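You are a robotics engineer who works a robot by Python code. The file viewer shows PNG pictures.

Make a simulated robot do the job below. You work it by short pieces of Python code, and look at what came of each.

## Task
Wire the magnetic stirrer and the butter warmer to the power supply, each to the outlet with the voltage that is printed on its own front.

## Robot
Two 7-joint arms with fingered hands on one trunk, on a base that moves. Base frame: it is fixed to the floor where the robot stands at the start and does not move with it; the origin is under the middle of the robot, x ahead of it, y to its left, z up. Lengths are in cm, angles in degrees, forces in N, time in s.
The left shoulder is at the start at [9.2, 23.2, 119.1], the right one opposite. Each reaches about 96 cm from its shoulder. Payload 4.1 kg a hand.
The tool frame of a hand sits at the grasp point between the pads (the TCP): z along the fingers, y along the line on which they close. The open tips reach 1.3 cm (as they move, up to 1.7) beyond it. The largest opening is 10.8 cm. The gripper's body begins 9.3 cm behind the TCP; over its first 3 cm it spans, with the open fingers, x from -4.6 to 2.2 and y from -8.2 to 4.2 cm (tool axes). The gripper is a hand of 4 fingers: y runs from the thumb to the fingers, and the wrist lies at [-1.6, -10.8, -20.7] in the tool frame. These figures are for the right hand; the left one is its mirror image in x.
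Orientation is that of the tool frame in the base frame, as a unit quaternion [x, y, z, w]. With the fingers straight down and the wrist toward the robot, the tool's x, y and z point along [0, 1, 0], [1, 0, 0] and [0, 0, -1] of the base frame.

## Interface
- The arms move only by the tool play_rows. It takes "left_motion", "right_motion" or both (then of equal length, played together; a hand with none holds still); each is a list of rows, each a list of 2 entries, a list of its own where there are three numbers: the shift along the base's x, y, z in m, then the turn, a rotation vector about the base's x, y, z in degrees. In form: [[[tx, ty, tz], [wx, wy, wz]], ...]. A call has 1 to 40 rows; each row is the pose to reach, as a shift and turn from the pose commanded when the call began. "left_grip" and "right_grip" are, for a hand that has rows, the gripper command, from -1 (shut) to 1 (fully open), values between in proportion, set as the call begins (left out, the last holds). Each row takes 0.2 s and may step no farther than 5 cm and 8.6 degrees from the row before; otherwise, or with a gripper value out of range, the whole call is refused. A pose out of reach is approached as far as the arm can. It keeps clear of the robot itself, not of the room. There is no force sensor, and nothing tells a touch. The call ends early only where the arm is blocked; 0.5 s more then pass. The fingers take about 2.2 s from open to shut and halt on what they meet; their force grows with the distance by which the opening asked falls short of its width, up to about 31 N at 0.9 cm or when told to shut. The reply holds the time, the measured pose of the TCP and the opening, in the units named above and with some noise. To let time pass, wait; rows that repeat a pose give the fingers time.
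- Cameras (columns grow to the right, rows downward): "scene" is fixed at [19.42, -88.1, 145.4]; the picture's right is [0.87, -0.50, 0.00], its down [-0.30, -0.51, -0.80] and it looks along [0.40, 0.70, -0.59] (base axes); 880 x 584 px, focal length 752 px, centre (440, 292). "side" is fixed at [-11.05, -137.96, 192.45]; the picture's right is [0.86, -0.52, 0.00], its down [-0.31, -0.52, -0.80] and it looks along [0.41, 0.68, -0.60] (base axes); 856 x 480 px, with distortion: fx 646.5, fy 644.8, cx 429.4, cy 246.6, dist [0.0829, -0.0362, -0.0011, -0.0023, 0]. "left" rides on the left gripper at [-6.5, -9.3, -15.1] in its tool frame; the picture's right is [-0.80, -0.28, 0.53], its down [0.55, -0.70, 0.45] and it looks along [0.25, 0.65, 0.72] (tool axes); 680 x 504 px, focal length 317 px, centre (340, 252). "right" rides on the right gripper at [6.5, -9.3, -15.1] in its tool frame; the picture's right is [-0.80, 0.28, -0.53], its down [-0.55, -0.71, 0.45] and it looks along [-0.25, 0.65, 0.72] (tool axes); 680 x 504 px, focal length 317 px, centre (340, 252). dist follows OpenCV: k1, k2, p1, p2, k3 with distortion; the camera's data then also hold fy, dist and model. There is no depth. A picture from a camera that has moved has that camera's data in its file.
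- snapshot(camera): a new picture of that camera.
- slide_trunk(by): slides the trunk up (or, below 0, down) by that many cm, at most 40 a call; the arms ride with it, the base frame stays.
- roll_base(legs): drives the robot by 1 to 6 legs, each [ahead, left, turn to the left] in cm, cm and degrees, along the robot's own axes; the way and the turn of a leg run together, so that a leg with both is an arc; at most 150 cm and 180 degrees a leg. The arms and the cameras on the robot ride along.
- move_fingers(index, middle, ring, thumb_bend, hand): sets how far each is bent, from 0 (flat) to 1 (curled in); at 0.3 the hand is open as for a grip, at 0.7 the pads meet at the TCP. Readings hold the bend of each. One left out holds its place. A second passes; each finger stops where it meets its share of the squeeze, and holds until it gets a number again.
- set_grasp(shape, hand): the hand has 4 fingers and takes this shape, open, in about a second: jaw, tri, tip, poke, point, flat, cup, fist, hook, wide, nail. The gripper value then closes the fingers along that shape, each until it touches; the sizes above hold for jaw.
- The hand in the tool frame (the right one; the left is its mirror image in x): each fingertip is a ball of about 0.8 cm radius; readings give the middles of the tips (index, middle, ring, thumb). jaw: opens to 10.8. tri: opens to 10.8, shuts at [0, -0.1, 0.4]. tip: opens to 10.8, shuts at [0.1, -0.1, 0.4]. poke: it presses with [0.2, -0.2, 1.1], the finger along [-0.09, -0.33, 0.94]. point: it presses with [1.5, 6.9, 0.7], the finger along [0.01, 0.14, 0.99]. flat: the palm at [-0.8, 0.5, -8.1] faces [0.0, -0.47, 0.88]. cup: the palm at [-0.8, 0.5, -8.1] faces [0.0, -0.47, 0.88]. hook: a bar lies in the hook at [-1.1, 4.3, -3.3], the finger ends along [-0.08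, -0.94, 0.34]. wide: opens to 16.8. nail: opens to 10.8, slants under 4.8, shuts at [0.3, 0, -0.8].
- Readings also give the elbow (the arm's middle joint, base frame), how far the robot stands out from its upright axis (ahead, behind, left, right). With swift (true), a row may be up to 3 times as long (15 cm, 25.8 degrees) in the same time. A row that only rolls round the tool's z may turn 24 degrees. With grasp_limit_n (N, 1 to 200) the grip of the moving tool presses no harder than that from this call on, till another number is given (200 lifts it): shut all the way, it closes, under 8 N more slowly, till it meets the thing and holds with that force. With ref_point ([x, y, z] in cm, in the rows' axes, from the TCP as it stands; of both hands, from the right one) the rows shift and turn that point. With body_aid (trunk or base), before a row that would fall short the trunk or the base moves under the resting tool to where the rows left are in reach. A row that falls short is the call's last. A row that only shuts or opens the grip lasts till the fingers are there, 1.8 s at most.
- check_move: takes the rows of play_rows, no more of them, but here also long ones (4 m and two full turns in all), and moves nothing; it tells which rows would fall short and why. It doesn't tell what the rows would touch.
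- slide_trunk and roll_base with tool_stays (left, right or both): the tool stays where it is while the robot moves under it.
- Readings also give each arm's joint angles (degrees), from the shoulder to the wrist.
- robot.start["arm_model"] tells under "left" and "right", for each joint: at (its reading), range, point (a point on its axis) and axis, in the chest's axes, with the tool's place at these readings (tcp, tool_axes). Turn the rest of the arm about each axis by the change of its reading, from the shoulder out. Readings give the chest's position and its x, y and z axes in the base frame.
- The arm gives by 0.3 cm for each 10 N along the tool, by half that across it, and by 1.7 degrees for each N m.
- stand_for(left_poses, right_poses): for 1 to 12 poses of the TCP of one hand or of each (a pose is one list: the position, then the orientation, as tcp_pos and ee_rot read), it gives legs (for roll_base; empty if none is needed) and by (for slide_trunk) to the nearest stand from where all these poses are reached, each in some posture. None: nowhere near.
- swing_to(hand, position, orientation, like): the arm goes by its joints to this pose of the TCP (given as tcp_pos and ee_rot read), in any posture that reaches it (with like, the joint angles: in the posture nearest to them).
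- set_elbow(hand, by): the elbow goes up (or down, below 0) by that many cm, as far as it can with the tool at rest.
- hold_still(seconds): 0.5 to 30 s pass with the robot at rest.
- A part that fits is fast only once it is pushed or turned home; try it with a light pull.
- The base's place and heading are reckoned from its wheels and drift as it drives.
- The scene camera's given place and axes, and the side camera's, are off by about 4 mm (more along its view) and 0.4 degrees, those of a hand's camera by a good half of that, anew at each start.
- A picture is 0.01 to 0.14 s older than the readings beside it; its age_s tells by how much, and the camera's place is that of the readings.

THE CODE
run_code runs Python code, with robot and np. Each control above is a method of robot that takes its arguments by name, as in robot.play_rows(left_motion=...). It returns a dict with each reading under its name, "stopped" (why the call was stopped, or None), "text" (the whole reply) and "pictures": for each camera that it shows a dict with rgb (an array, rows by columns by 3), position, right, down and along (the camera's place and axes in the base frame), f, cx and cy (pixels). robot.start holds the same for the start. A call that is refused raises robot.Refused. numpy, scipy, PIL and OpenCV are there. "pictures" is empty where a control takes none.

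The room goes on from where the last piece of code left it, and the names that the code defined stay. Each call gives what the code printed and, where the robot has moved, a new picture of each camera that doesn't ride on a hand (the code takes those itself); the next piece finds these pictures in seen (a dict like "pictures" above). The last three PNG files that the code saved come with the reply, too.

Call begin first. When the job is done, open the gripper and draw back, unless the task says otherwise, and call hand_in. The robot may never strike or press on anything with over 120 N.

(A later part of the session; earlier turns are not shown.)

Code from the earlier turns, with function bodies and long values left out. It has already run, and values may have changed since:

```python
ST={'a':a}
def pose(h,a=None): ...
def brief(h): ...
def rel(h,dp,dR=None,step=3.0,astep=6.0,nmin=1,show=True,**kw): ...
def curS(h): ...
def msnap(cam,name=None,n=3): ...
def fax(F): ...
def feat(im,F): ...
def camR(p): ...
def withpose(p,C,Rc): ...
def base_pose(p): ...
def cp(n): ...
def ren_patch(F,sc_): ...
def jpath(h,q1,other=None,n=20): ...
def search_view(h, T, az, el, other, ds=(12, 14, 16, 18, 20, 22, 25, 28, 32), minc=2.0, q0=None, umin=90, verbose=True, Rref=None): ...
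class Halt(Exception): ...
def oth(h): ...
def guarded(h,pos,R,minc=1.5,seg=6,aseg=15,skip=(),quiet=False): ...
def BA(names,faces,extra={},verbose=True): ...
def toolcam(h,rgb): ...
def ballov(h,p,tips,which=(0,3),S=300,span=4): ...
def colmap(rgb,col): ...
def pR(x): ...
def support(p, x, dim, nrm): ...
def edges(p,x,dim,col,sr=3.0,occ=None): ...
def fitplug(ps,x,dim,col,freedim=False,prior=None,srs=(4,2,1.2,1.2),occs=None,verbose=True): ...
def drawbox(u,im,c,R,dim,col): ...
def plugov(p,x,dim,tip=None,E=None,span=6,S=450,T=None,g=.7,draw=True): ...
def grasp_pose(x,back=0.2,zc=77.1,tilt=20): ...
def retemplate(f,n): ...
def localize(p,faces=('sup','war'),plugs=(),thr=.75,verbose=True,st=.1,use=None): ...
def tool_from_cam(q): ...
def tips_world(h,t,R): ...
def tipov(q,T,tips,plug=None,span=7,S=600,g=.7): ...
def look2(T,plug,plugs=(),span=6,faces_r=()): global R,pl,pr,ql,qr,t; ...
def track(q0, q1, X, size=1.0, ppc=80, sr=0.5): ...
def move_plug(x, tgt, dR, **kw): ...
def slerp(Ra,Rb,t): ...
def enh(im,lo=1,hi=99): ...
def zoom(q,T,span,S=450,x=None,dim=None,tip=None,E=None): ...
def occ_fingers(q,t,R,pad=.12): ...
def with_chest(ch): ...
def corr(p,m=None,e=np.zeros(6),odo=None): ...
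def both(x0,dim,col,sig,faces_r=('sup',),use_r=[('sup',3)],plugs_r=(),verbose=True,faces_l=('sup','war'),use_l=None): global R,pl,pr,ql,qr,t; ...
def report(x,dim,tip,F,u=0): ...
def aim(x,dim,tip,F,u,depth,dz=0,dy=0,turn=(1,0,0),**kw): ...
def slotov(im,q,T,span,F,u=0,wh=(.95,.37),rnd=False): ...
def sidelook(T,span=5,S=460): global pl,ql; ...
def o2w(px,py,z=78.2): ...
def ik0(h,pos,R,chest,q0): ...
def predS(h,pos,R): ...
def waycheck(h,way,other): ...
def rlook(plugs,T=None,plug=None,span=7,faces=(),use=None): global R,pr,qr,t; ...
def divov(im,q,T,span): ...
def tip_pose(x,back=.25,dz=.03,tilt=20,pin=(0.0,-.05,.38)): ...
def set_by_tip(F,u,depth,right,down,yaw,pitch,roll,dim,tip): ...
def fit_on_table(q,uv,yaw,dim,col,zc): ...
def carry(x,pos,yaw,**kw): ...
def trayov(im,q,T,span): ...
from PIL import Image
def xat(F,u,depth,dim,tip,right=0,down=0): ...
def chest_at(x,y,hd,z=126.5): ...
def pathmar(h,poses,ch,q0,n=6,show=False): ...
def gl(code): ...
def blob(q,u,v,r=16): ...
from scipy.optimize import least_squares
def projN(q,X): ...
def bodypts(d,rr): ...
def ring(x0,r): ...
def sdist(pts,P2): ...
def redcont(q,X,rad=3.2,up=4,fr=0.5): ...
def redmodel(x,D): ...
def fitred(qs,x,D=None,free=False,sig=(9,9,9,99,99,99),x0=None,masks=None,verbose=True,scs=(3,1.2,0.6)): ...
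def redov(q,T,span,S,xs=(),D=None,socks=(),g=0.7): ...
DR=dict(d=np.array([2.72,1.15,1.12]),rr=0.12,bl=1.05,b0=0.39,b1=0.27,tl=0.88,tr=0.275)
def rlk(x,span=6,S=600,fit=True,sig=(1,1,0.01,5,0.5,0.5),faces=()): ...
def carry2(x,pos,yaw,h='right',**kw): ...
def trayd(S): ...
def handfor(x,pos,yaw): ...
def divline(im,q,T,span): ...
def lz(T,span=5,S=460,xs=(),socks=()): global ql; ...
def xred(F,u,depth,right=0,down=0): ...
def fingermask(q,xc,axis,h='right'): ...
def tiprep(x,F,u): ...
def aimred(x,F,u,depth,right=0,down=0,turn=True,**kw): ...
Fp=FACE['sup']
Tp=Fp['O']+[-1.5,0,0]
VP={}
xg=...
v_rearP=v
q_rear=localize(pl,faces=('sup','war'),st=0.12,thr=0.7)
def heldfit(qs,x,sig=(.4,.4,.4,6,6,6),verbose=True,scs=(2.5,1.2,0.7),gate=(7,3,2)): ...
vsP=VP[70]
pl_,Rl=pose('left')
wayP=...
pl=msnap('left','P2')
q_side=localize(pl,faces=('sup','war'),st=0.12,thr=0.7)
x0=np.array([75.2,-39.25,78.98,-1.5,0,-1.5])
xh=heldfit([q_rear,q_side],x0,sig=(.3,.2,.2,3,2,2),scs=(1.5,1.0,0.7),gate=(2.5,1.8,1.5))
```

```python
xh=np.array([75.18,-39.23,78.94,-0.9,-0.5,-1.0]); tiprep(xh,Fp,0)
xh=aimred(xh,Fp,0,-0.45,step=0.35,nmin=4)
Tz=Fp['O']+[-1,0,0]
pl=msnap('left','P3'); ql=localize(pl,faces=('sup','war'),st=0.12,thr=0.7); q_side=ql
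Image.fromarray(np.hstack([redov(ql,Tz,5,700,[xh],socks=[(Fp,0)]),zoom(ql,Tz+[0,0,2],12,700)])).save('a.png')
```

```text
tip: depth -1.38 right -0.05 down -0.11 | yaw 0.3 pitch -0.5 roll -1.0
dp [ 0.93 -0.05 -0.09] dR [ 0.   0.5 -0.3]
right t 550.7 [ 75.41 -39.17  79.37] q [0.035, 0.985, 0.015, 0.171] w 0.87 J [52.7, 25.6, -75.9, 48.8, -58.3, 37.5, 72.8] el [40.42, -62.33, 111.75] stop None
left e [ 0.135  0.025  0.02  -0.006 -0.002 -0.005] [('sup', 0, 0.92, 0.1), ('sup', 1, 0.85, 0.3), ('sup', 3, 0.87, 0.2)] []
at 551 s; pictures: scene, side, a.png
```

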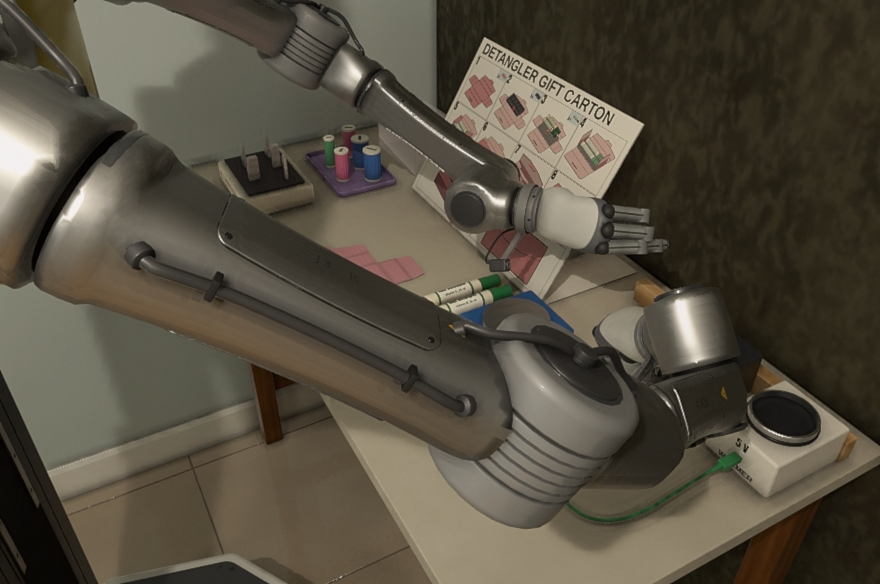

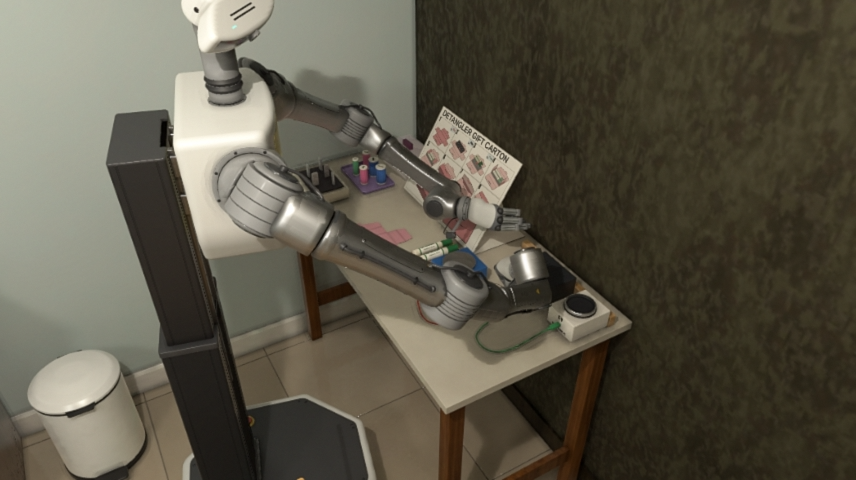

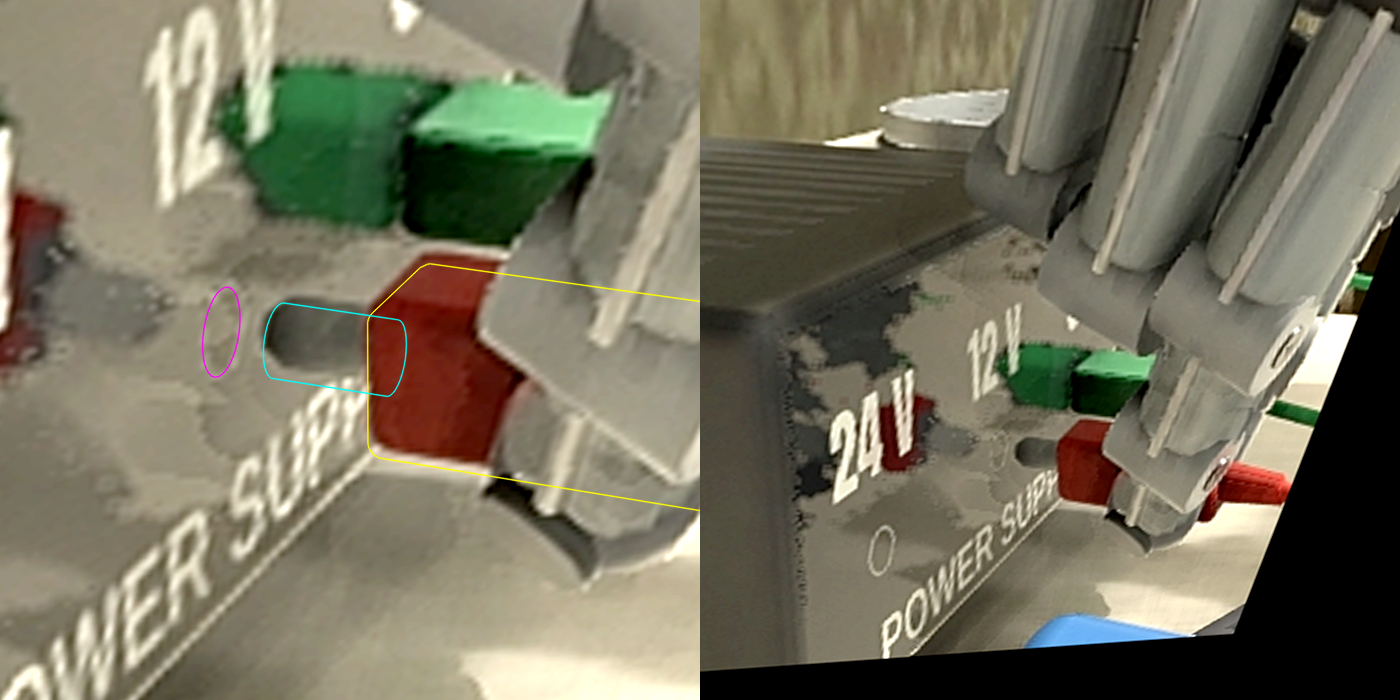

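```python
n_,ex_,ey_=fax(Fp)
rel('right',n_*0.2+[0,0,-0.07],nmin=3); xh=xred(Fp,0,-0.25)
pl=msnap('left','P4'); q_side=localize(pl,faces=('sup','war'),st=0.12,thr=0.7)
for p_,R_ in wayP[2::-1]: guarded('left',p_,R_,quiet=True)
guarded('left',v_rearP[0],v_rearP[1])
pl=msnap('left','P5'); q_rear=localize(pl,faces=('sup','war'),st=0.12,thr=0.6)
Image.fromarray(np.hstack([redov(q_rear,Tz-[.4,0,0],4.5,700,[xh],socks=[(Fp,0)]),redov(q_side,Tz,5,700,[xh],socks=[(Fp,0)])])).save('a.png')
```

```text
right t 552.6 [ 75.66 -39.19  79.17] q [0.035, 0.985, 0.015, 0.171] w 0.87 J [52.7, 25.2, -75.7, 47.9, -58.0, 37.8, 72.2] el [40.35, -62.12, 111.29] stop None
left e [ 0.138  0.028  0.018 -0.007 -0.002 -0.005] [('sup', 0, 0.91, 0.1), ('sup', 1, 0.83, 0.3), ('sup', 3, 0.86, 0.2)] []
left t 562.3 [ 71.38 -25.42  88.33] q [0.65, 0.625, 0.428, -0.065] w 2.16 J [16.4, -1.5, -44.5, 76.2, -66.7, -84.8, 50.2] el [34.83, -5.95, 95.34] stop None
  min clearance 3.7 now (np.float64(3.7), 'stirrer', 2) 3.8
left e [-0.024 -0.115 -0.039 -0.005  0.006 -0.014] [('sup', 1, 0.7, 0.0)] []
at 562 s; pictures: scene, side, a.png
```

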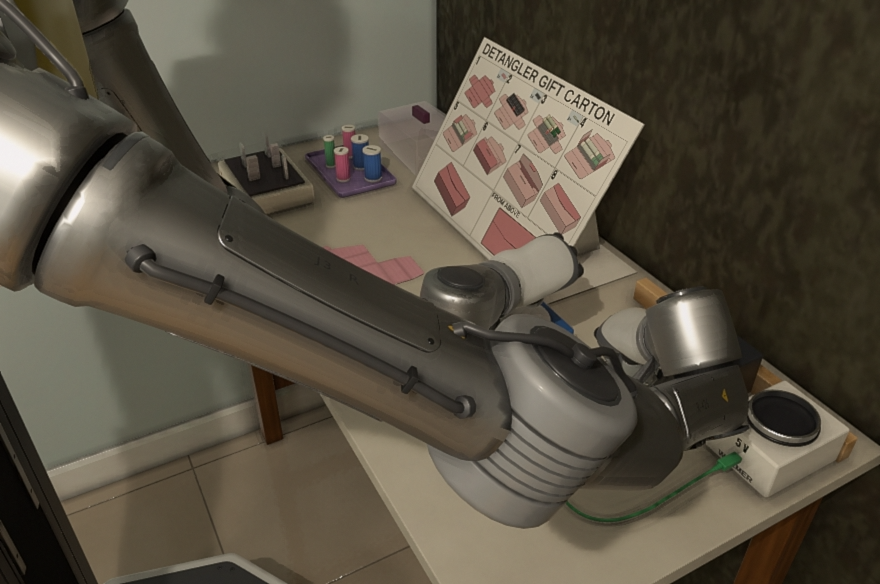

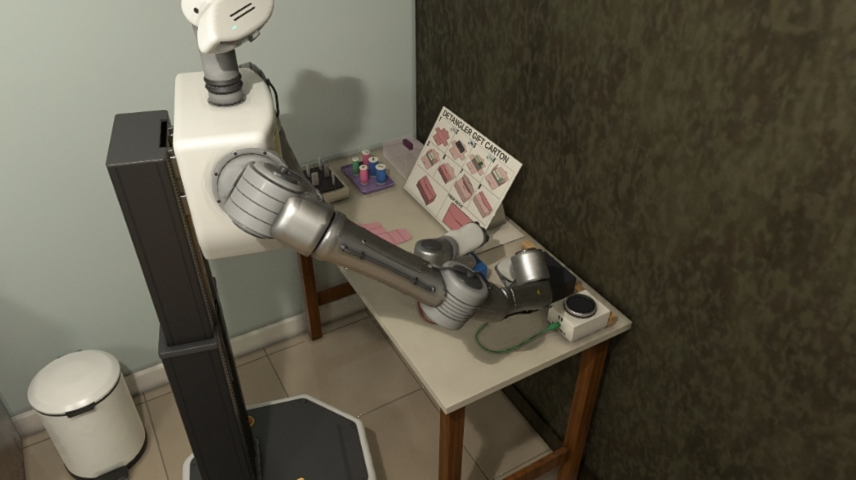

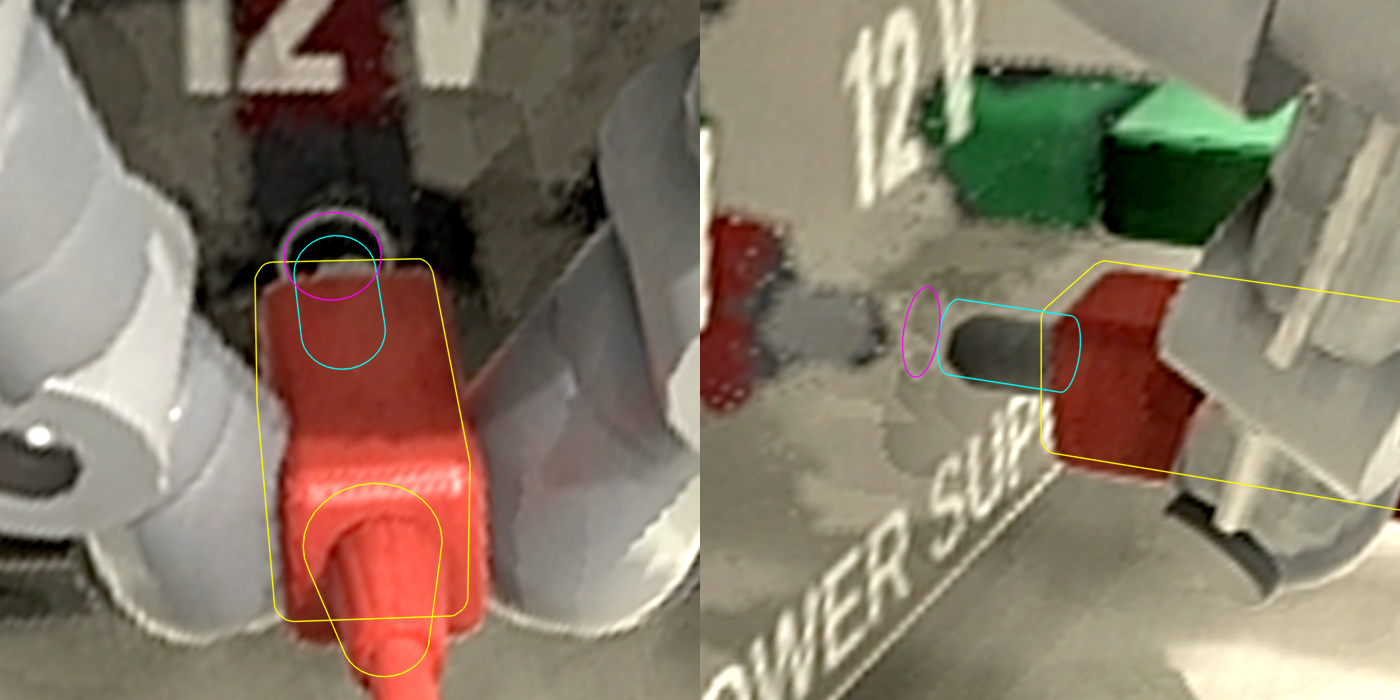

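```python
rel('right',n_*0.15-ex_*0.05+[0,0,0.06],nmin=3); xh=xred(Fp,0,-0.18)
pl=msnap('left','P6'); q_rear=localize(pl,faces=('sup','war'),st=0.12,thr=0.6)
for p_,R_ in wayP: guarded('left',p_,R_,quiet=True)
pl=msnap('left','P7'); q_side=localize(pl,faces=('sup','war'),st=0.12,thr=0.7); ql=q_side
Image.fromarray(np.hstack([redov(q_rear,Tz-[.4,0,0],4.5,700,[xh],socks=[(Fp,0)]),redov(q_side,Tz,5,700,[xh],socks=[(Fp,0)])])).save('a.png')
```

```text
right t 564.1 [ 75.69 -39.2   79.03] q [0.035, 0.985, 0.016, 0.17] w 0.87 J [52.9, 24.9, -75.7, 47.4, -57.9, 38.0, 72.1] el [40.63, -61.85, 111.36] stop None
left e [-0.007 -0.065 -0.006 -0.003  0.001 -0.008] [('sup', 1, 0.69, 0.0)] []
left e [ 0.144 -0.    -0.018 -0.02   0.007 -0.008] [('sup', 0, 0.91, 0.1), ('sup', 1, 0.83, 0.3), ('sup', 3, 0.88, 0.1)] []
at 573 s; pictures: scene, side, a.png
```

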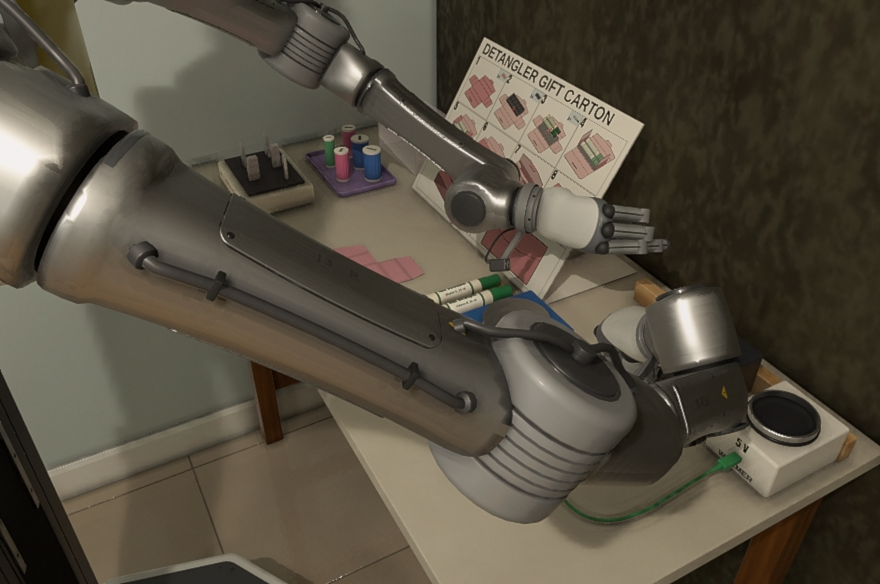

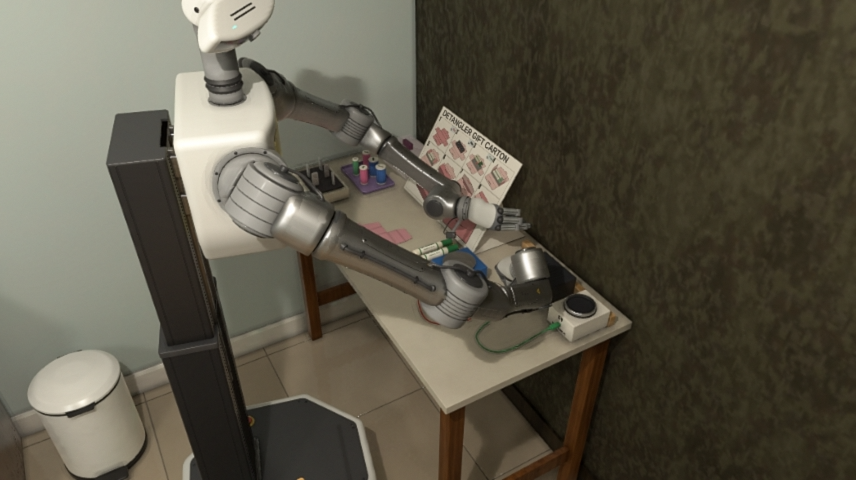

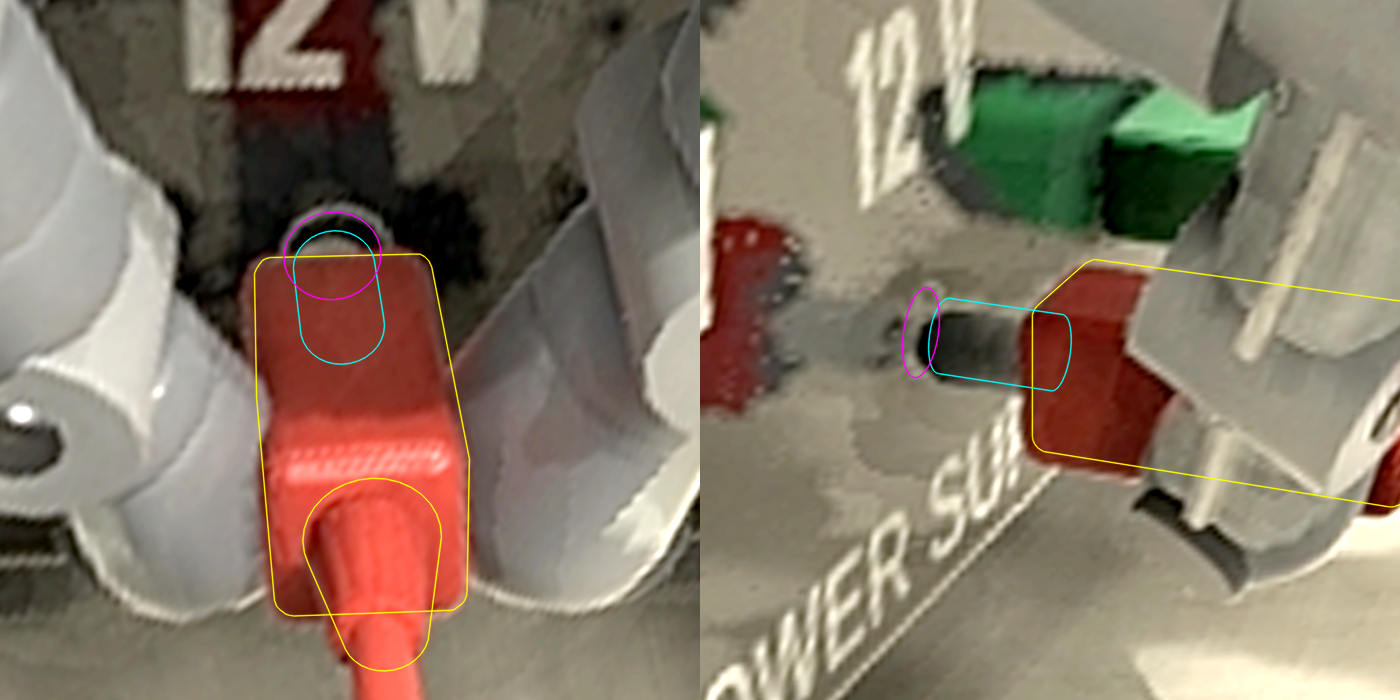

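```python
Tz=Fp['O']+[-0.7,0,0.2]; ims=[]
rel('right',ex_*0.03+[0,0,0.05],nmin=3); ims.append(lz(Tz,4.5,480))
for s in (0.25,0.25):
    rel('right',n_*s,nmin=3); ims.append(lz(Tz,4.5,480))
Image.fromarray(np.hstack(ims)).save('a.png')
```

```text
right t 574.9 [ 75.8  -39.14  79.23] q [0.034, 0.985, 0.015, 0.17] w 0.87 J [52.9, 25.2, -75.8, 47.9, -58.1, 37.9, 72.5] el [40.34, -61.99, 111.6] stop None
right t 576.0 [ 75.86 -39.13  79.2 ] q [0.034, 0.985, 0.015, 0.17] w 0.87 J [53.0, 25.0, -75.7, 47.3, -57.9, 38.1, 72.1] el [40.55, -61.57, 111.66] stop None
right t 577.1 [ 76.14 -39.26  79.15] q [0.035, 0.985, 0.015, 0.171] w 0.79 J [53.1, 24.4, -75.5, 46.1, -57.5, 38.6, 71.4] el [40.64, -61.45, 111.69] stop None
at 577 s; pictures: scene, side, a.png
```

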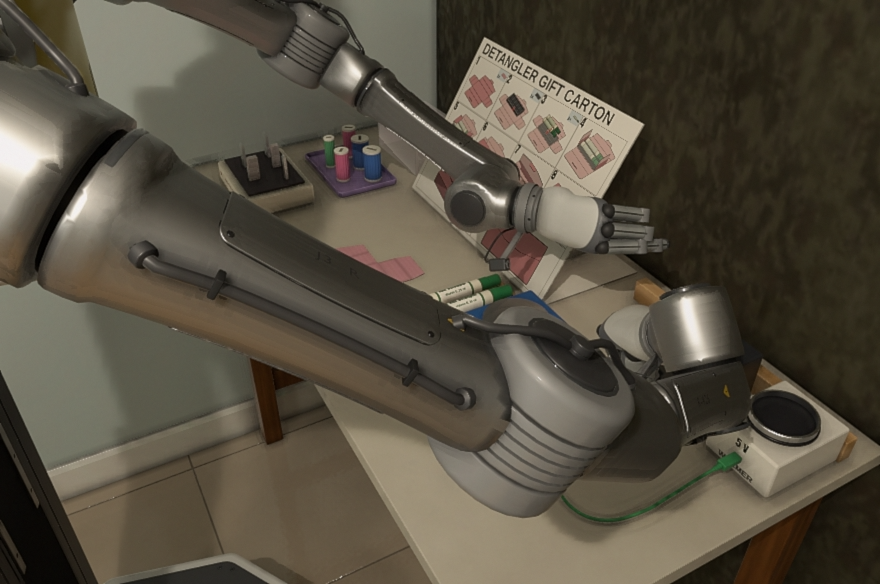

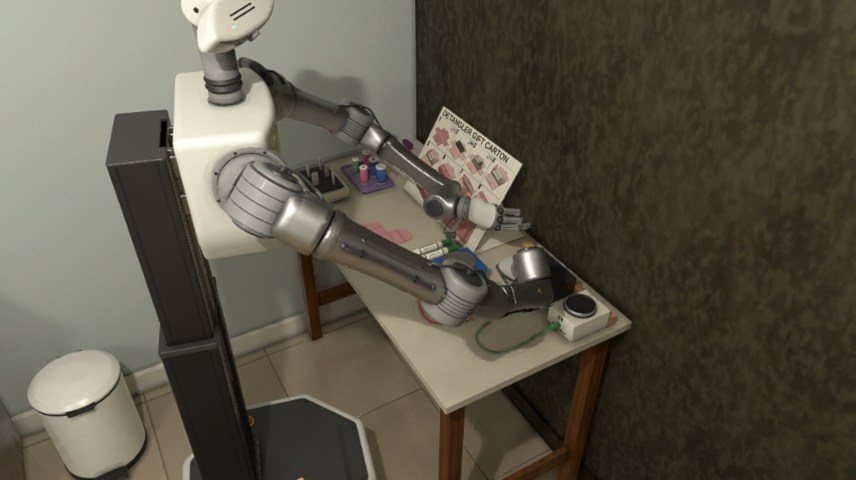

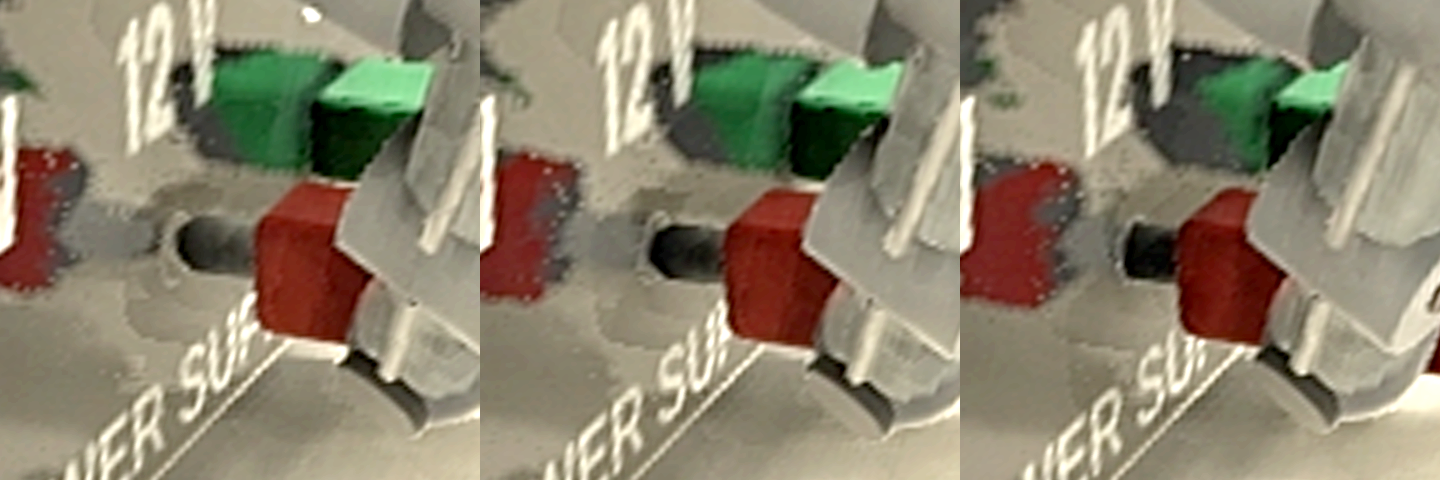

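```python
ims=[]
for s in (0.25,0.25,0.25):
    rel('right',n_*s,nmin=3); ims.append(lz(Tz,4.5,480))
Image.fromarray(np.hstack(ims)).save('a.png')
Image.fromarray(zoom(ql,Tz+[0,0,3],11,700)).save('b.png')
```

```text
right t 578.4 [ 76.26 -39.    79.26] q [0.033, 0.985, 0.016, 0.168] w 0.62 J [53.3, 24.0, -75.4, 45.3, -57.1, 39.2, 71.0] el [40.91, -61.21, 111.73] stop None
right t 579.5 [ 76.24 -39.1   79.16] q [0.033, 0.985, 0.016, 0.168] w 0.63 J [53.4, 23.6, -75.3, 44.6, -56.9, 39.5, 70.8] el [41.24, -60.68, 111.74] stop None
right t 580.6 [ 76.86 -39.15  79.16] q [0.033, 0.985, 0.017, 0.168] w 0.63 J [53.6, 23.1, -75.1, 43.4, -56.5, 40.2, 70.0] el [41.19, -60.57, 111.63] stop None
at 581 s; pictures: scene, side, a.png, b.png
```

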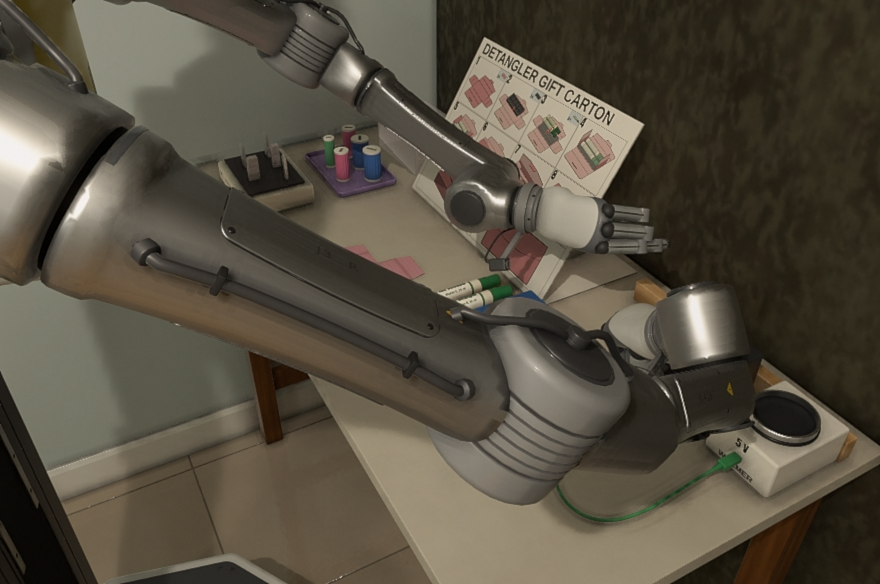

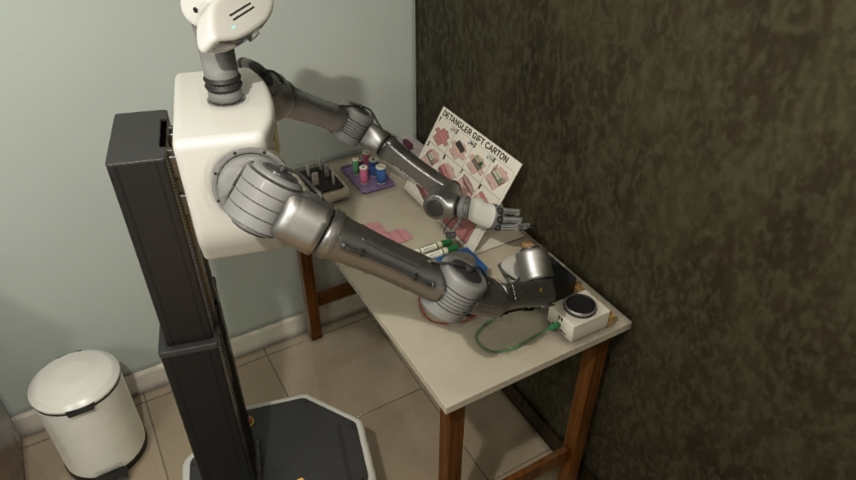

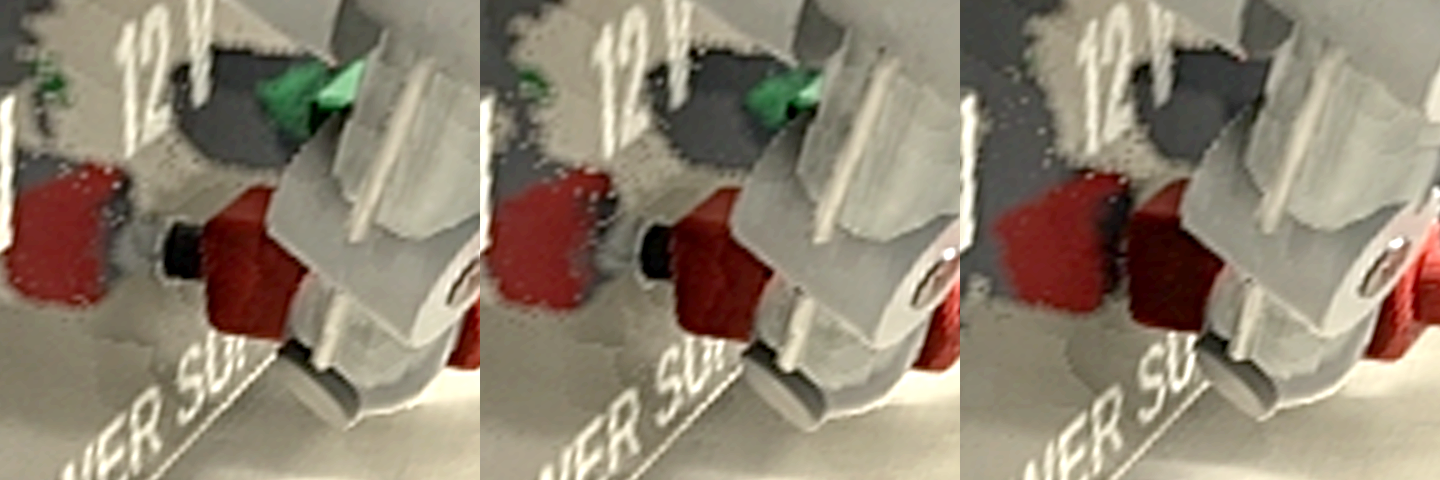

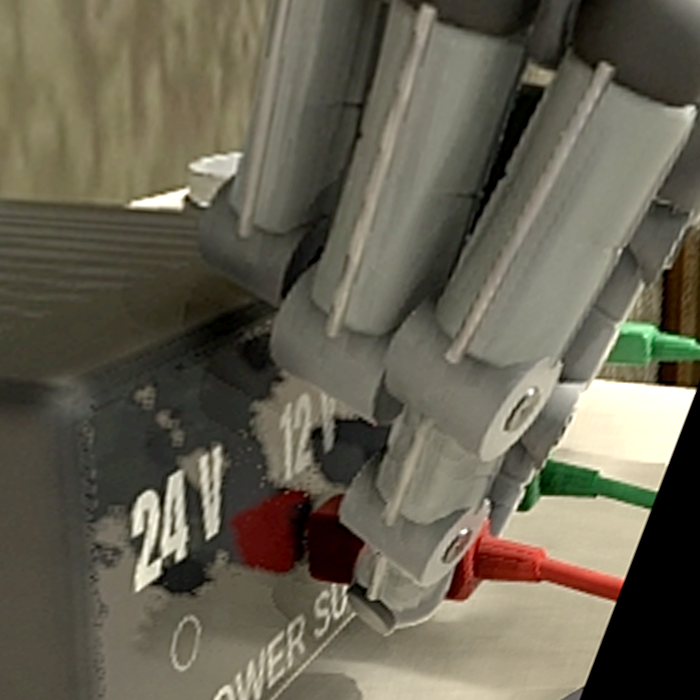

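```python
ims=[]
for s in (0.2,0.15):
    rel('right',n_*s,nmin=3); ims.append(lz(Tz,4.5,650))
Image.fromarray(np.hstack(ims)).save('a.png')
Image.fromarray(zoom(ql,Tz+[0,0,3],11,700)).save('b.png')
```

```text
right t 581.7 [ 76.87 -39.14  79.12] q [0.032, 0.985, 0.016, 0.168] w 0.63 J [53.6, 22.8, -75.0, 42.7, -56.4, 40.4, 69.5] el [41.46, -60.51, 111.6] stop None
right t 582.8 [ 76.91 -39.11  79.09] q [0.033, 0.985, 0.017, 0.168] w 0.63 J [53.6, 22.5, -75.0, 42.2, -56.2, 40.5, 69.4] el [41.3, -60.47, 111.56] stop None
at 583 s; pictures: scene, side, a.png, b.png
```

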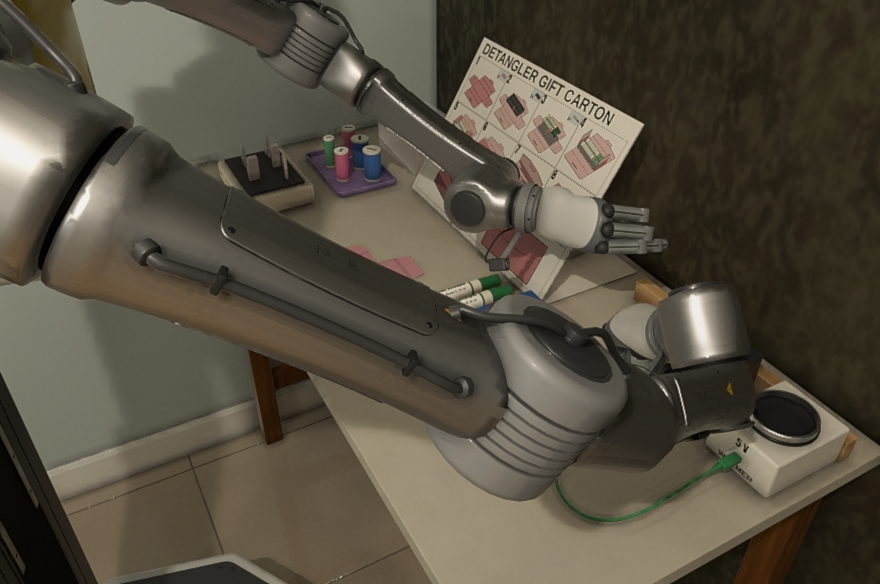

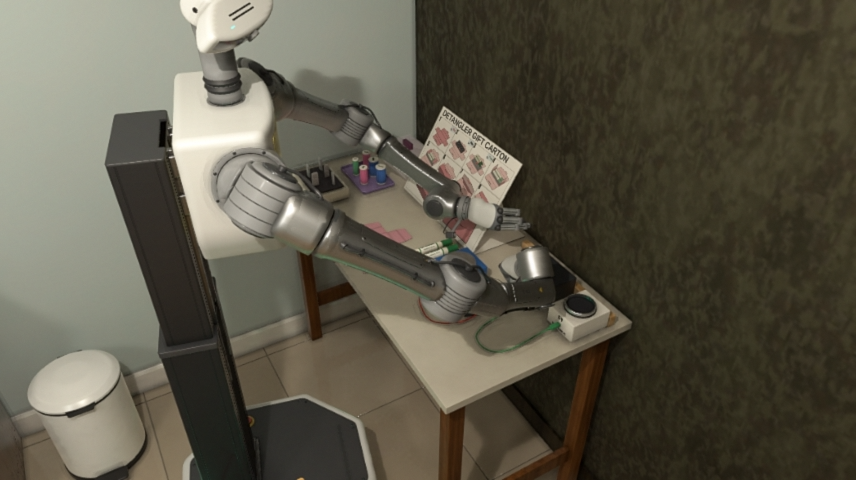

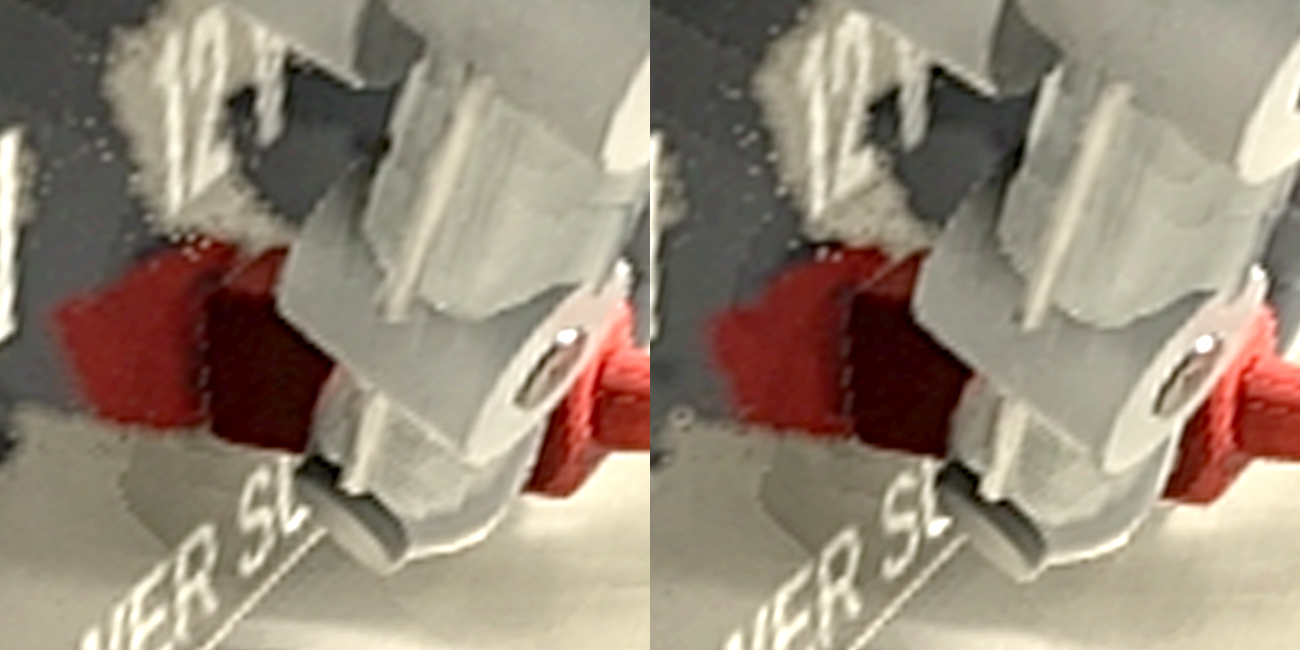

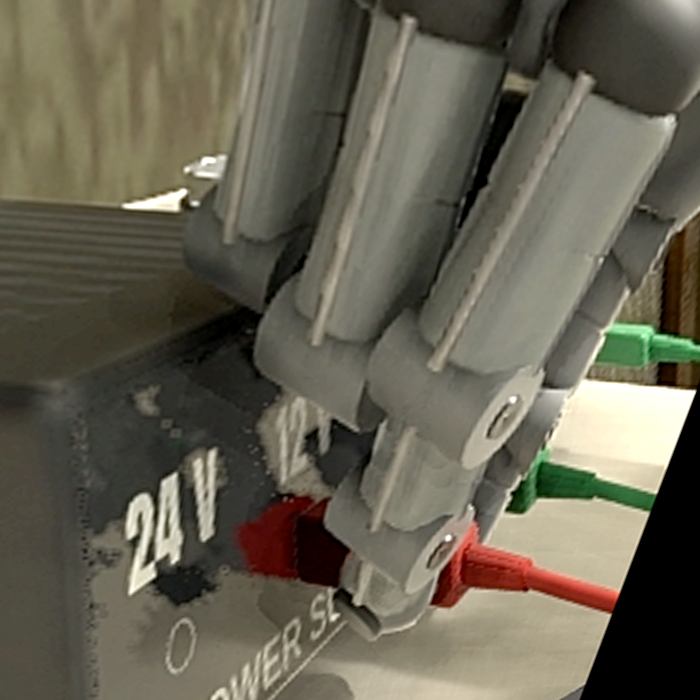

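```python
rel('right',-n_*0.55,nmin=4); ims=[lz(Tz,5,480)]
rel('right',[0,0,0],nmin=5,grip=-0.67); ims.append(lz(Tz,5,480))
rel('right',[-0.6,0,2.5],step=0.7)
rel('right',[-2,-1,4],step=1.5)
ims.append(lz(Tz,5,480))
Image.fromarray(np.hstack(ims)).save('a.png')
Image.fromarray(zoom(ql,Tz+[0,-2,1],12,700)).save('b.png')
```

```text
right t 583.7 [ 76.84 -39.13  79.13] q [0.034, 0.985, 0.015, 0.169] w 0.63 J [53.5, 23.2, -75.2, 43.6, -56.6, 39.8, 70.1] el [41.17, -60.68, 111.49] stop None
right t 585.9 [ 76.83 -39.25  79.1 ] q [0.034, 0.985, 0.015, 0.17] w 1.91 J [53.5, 23.3, -75.1, 43.7, -56.7, 39.7, 70.1] el [41.23, -60.69, 111.61] stop None
right t 587.2 [ 76.25 -39.4   81.63] q [0.034, 0.985, 0.015, 0.17] w 1.91 J [55.0, 27.2, -76.4, 50.9, -58.6, 38.4, 75.8] el [41.28, -62.79, 113.1] stop None
right t 588.5 [ 74.08 -40.28  85.8 ] q [0.034, 0.985, 0.015, 0.17] w 1.91 J [57.1, 34.5, -78.3, 63.0, -61.5, 36.4, 84.2] el [40.36, -66.69, 116.05] stop None
at 588 s; pictures: scene, side, a.png, b.png
```

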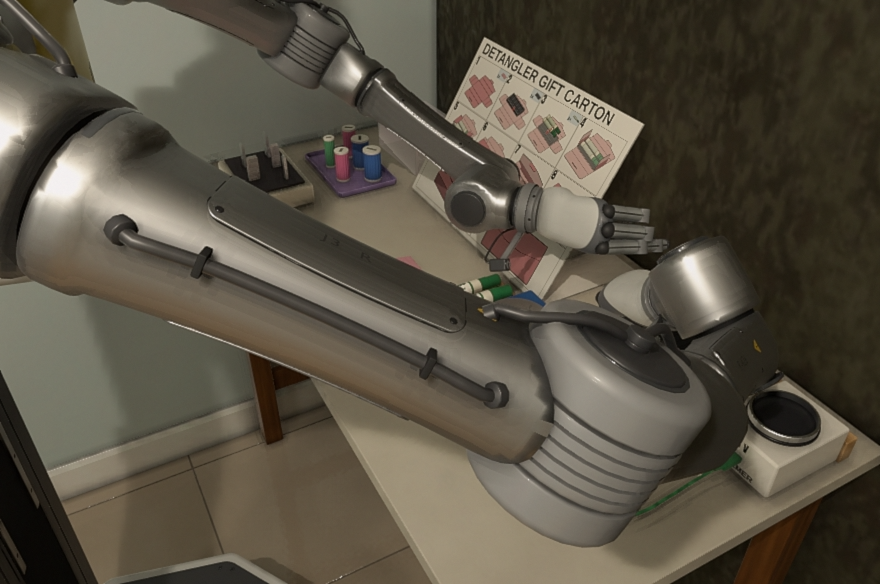

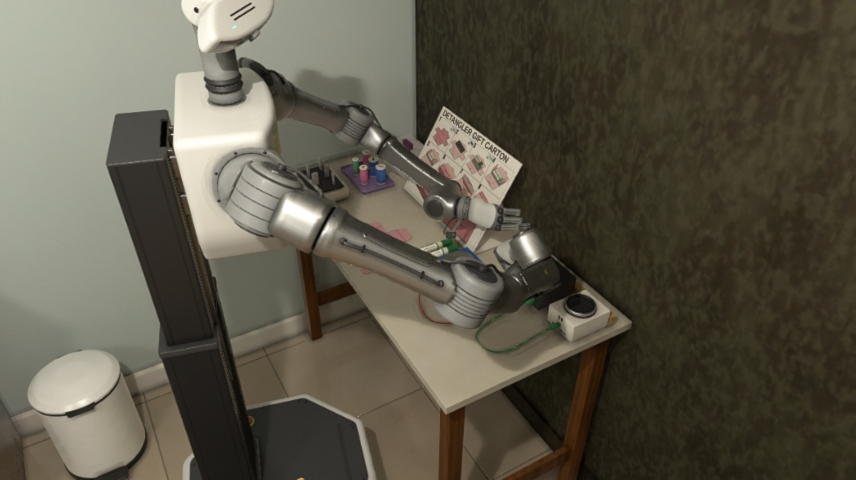

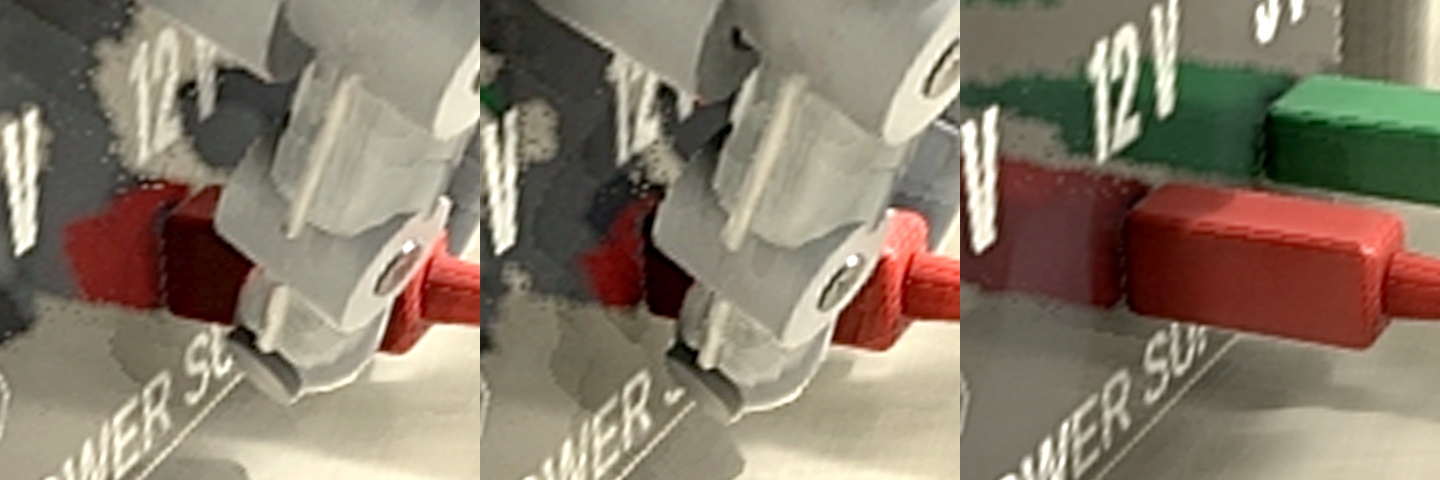

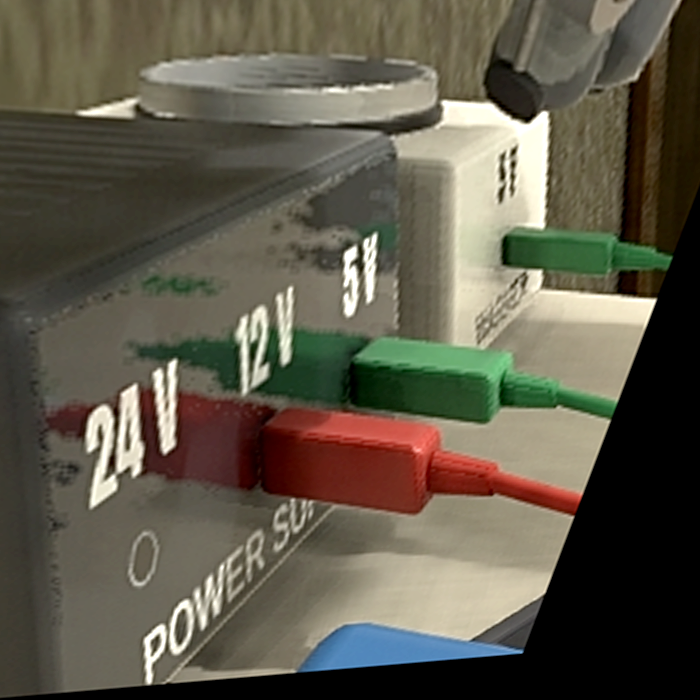

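```python
guarded('right',[62,-55,95],pose('right')[1])
vq=search_view('left',np.array([78.4,-44,78.9]),89,45,curS('right'),ds=(16,18,20,22),minc=3.0,q0=ST['a']['left_joint angles'])
pl_,Rl=pose('left')
wayQ=[((pl_+vq[0])/2+[0,0,2],slerp(Rl,vq[1],0.5)),(vq[0],vq[1])]
waycheck('left',wayQ,curS('right'))
```

```text
right t 592.5 [ 62.11 -54.96  94.93] q [0.034, 0.985, 0.016, 0.17] w 1.88 J [51.3, 64.6, -72.6, 90.8, -58.3, 40.2, 82.9] el [26.91, -80.06, 124.09] stop None
  min clearance 5.0 now (np.float64(17.3), 'table', 1) 19.8
az 89 el 45 d 16 (540, 90) 30 ang 40 pos [ 85.1 -50.2  89.5] clear 5.1 ('warmer', 0) 10.7 margin 23 [  79.   10. -122.   35. -122.  -28.  149.] el [ 60. -14. 123.]
[ 84.6 -40.5  93.3] (np.float64(2.3), 'b2', 25) 13.4 margin 44 [  61.   33.  -86.   62. -120.  -20.  122.] elbow [ 60.   4. 117.]
[ 85.1 -50.2  89.5] (np.float64(3.7), 'b3', 25) 10.7 margin 20 [  77.   12. -113.   36. -134.  -25.  152.] elbow [ 60. -12. 122.]
at 592 s; pictures: scene, side
```

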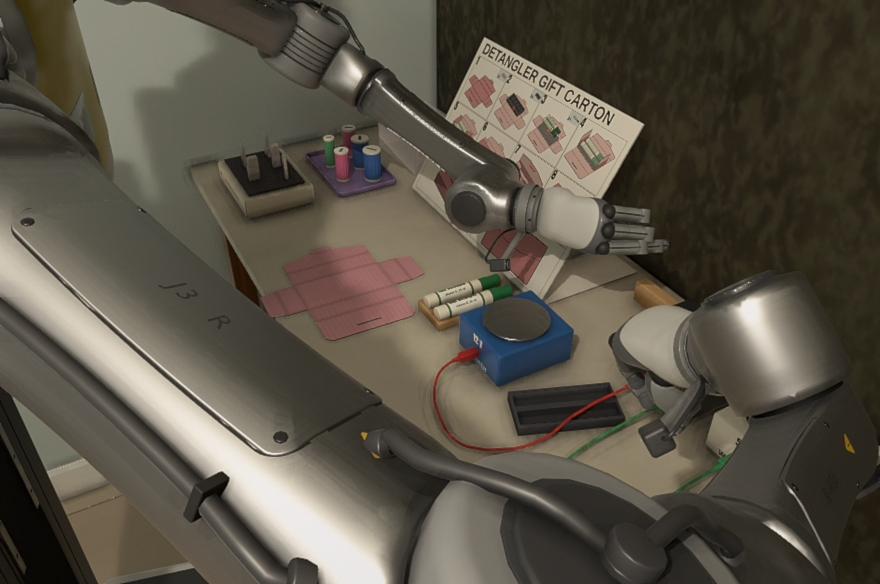

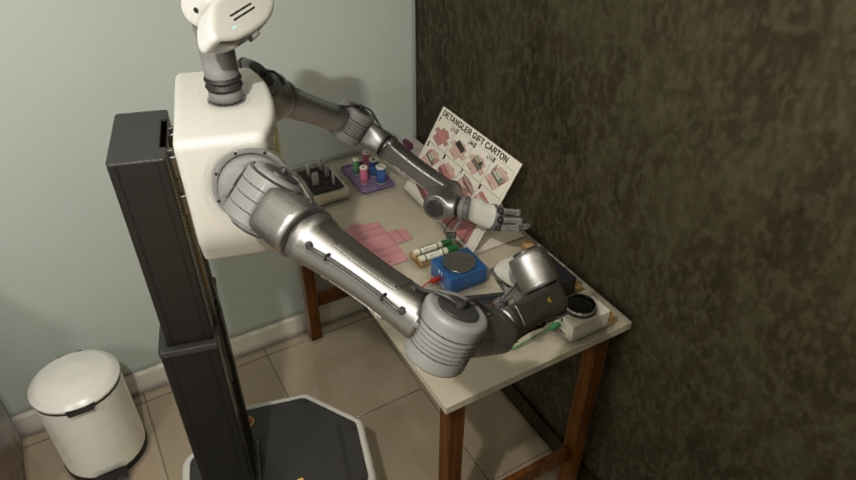

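```python
for p_,R_ in wayP[2::-1]: guarded('left',p_,R_,quiet=True)
brief('left')
for az,el in ((-89,50),(-89,70)):
    try: vq=search_view('right',np.array([78.4,-46,78.9]),az,el,curS('left'),ds=(16,18,20,22),minc=3.0,q0=ST['a']['right_joint angles']); VP[el]=vq
    except Exception as e: print(e)
```

```text
left t 598.2 [ 72.07 -23.8   93.35] q [0.731, 0.464, 0.5, 0.022] w 2.16 J [11.0, 12.2, -47.6, 94.4, -66.7, -66.2, 39.7] el [34.16, 3.77, 94.53] stop None
az -89 el 50 d 16 (140, 90) -30 ang 67 pos [ 85.1 -38.9  88.9] clear 4.3 ('supply', 0) 8.6 margin 16 [  63.   15. -105.   18.    7.   65.  -25.] el [ 45. -55. 114.]
az -89 el 70 d 16 (140, 90) -75 ang 112 pos [ 74.8 -34.6  86.2] clear 3.8 ('supply', 1) 8.3 margin 38 [ 57.  23. -73.  40. -56.  68. -40.] el [ 43. -60. 113.]
at 598 s; pictures: scene, side
```

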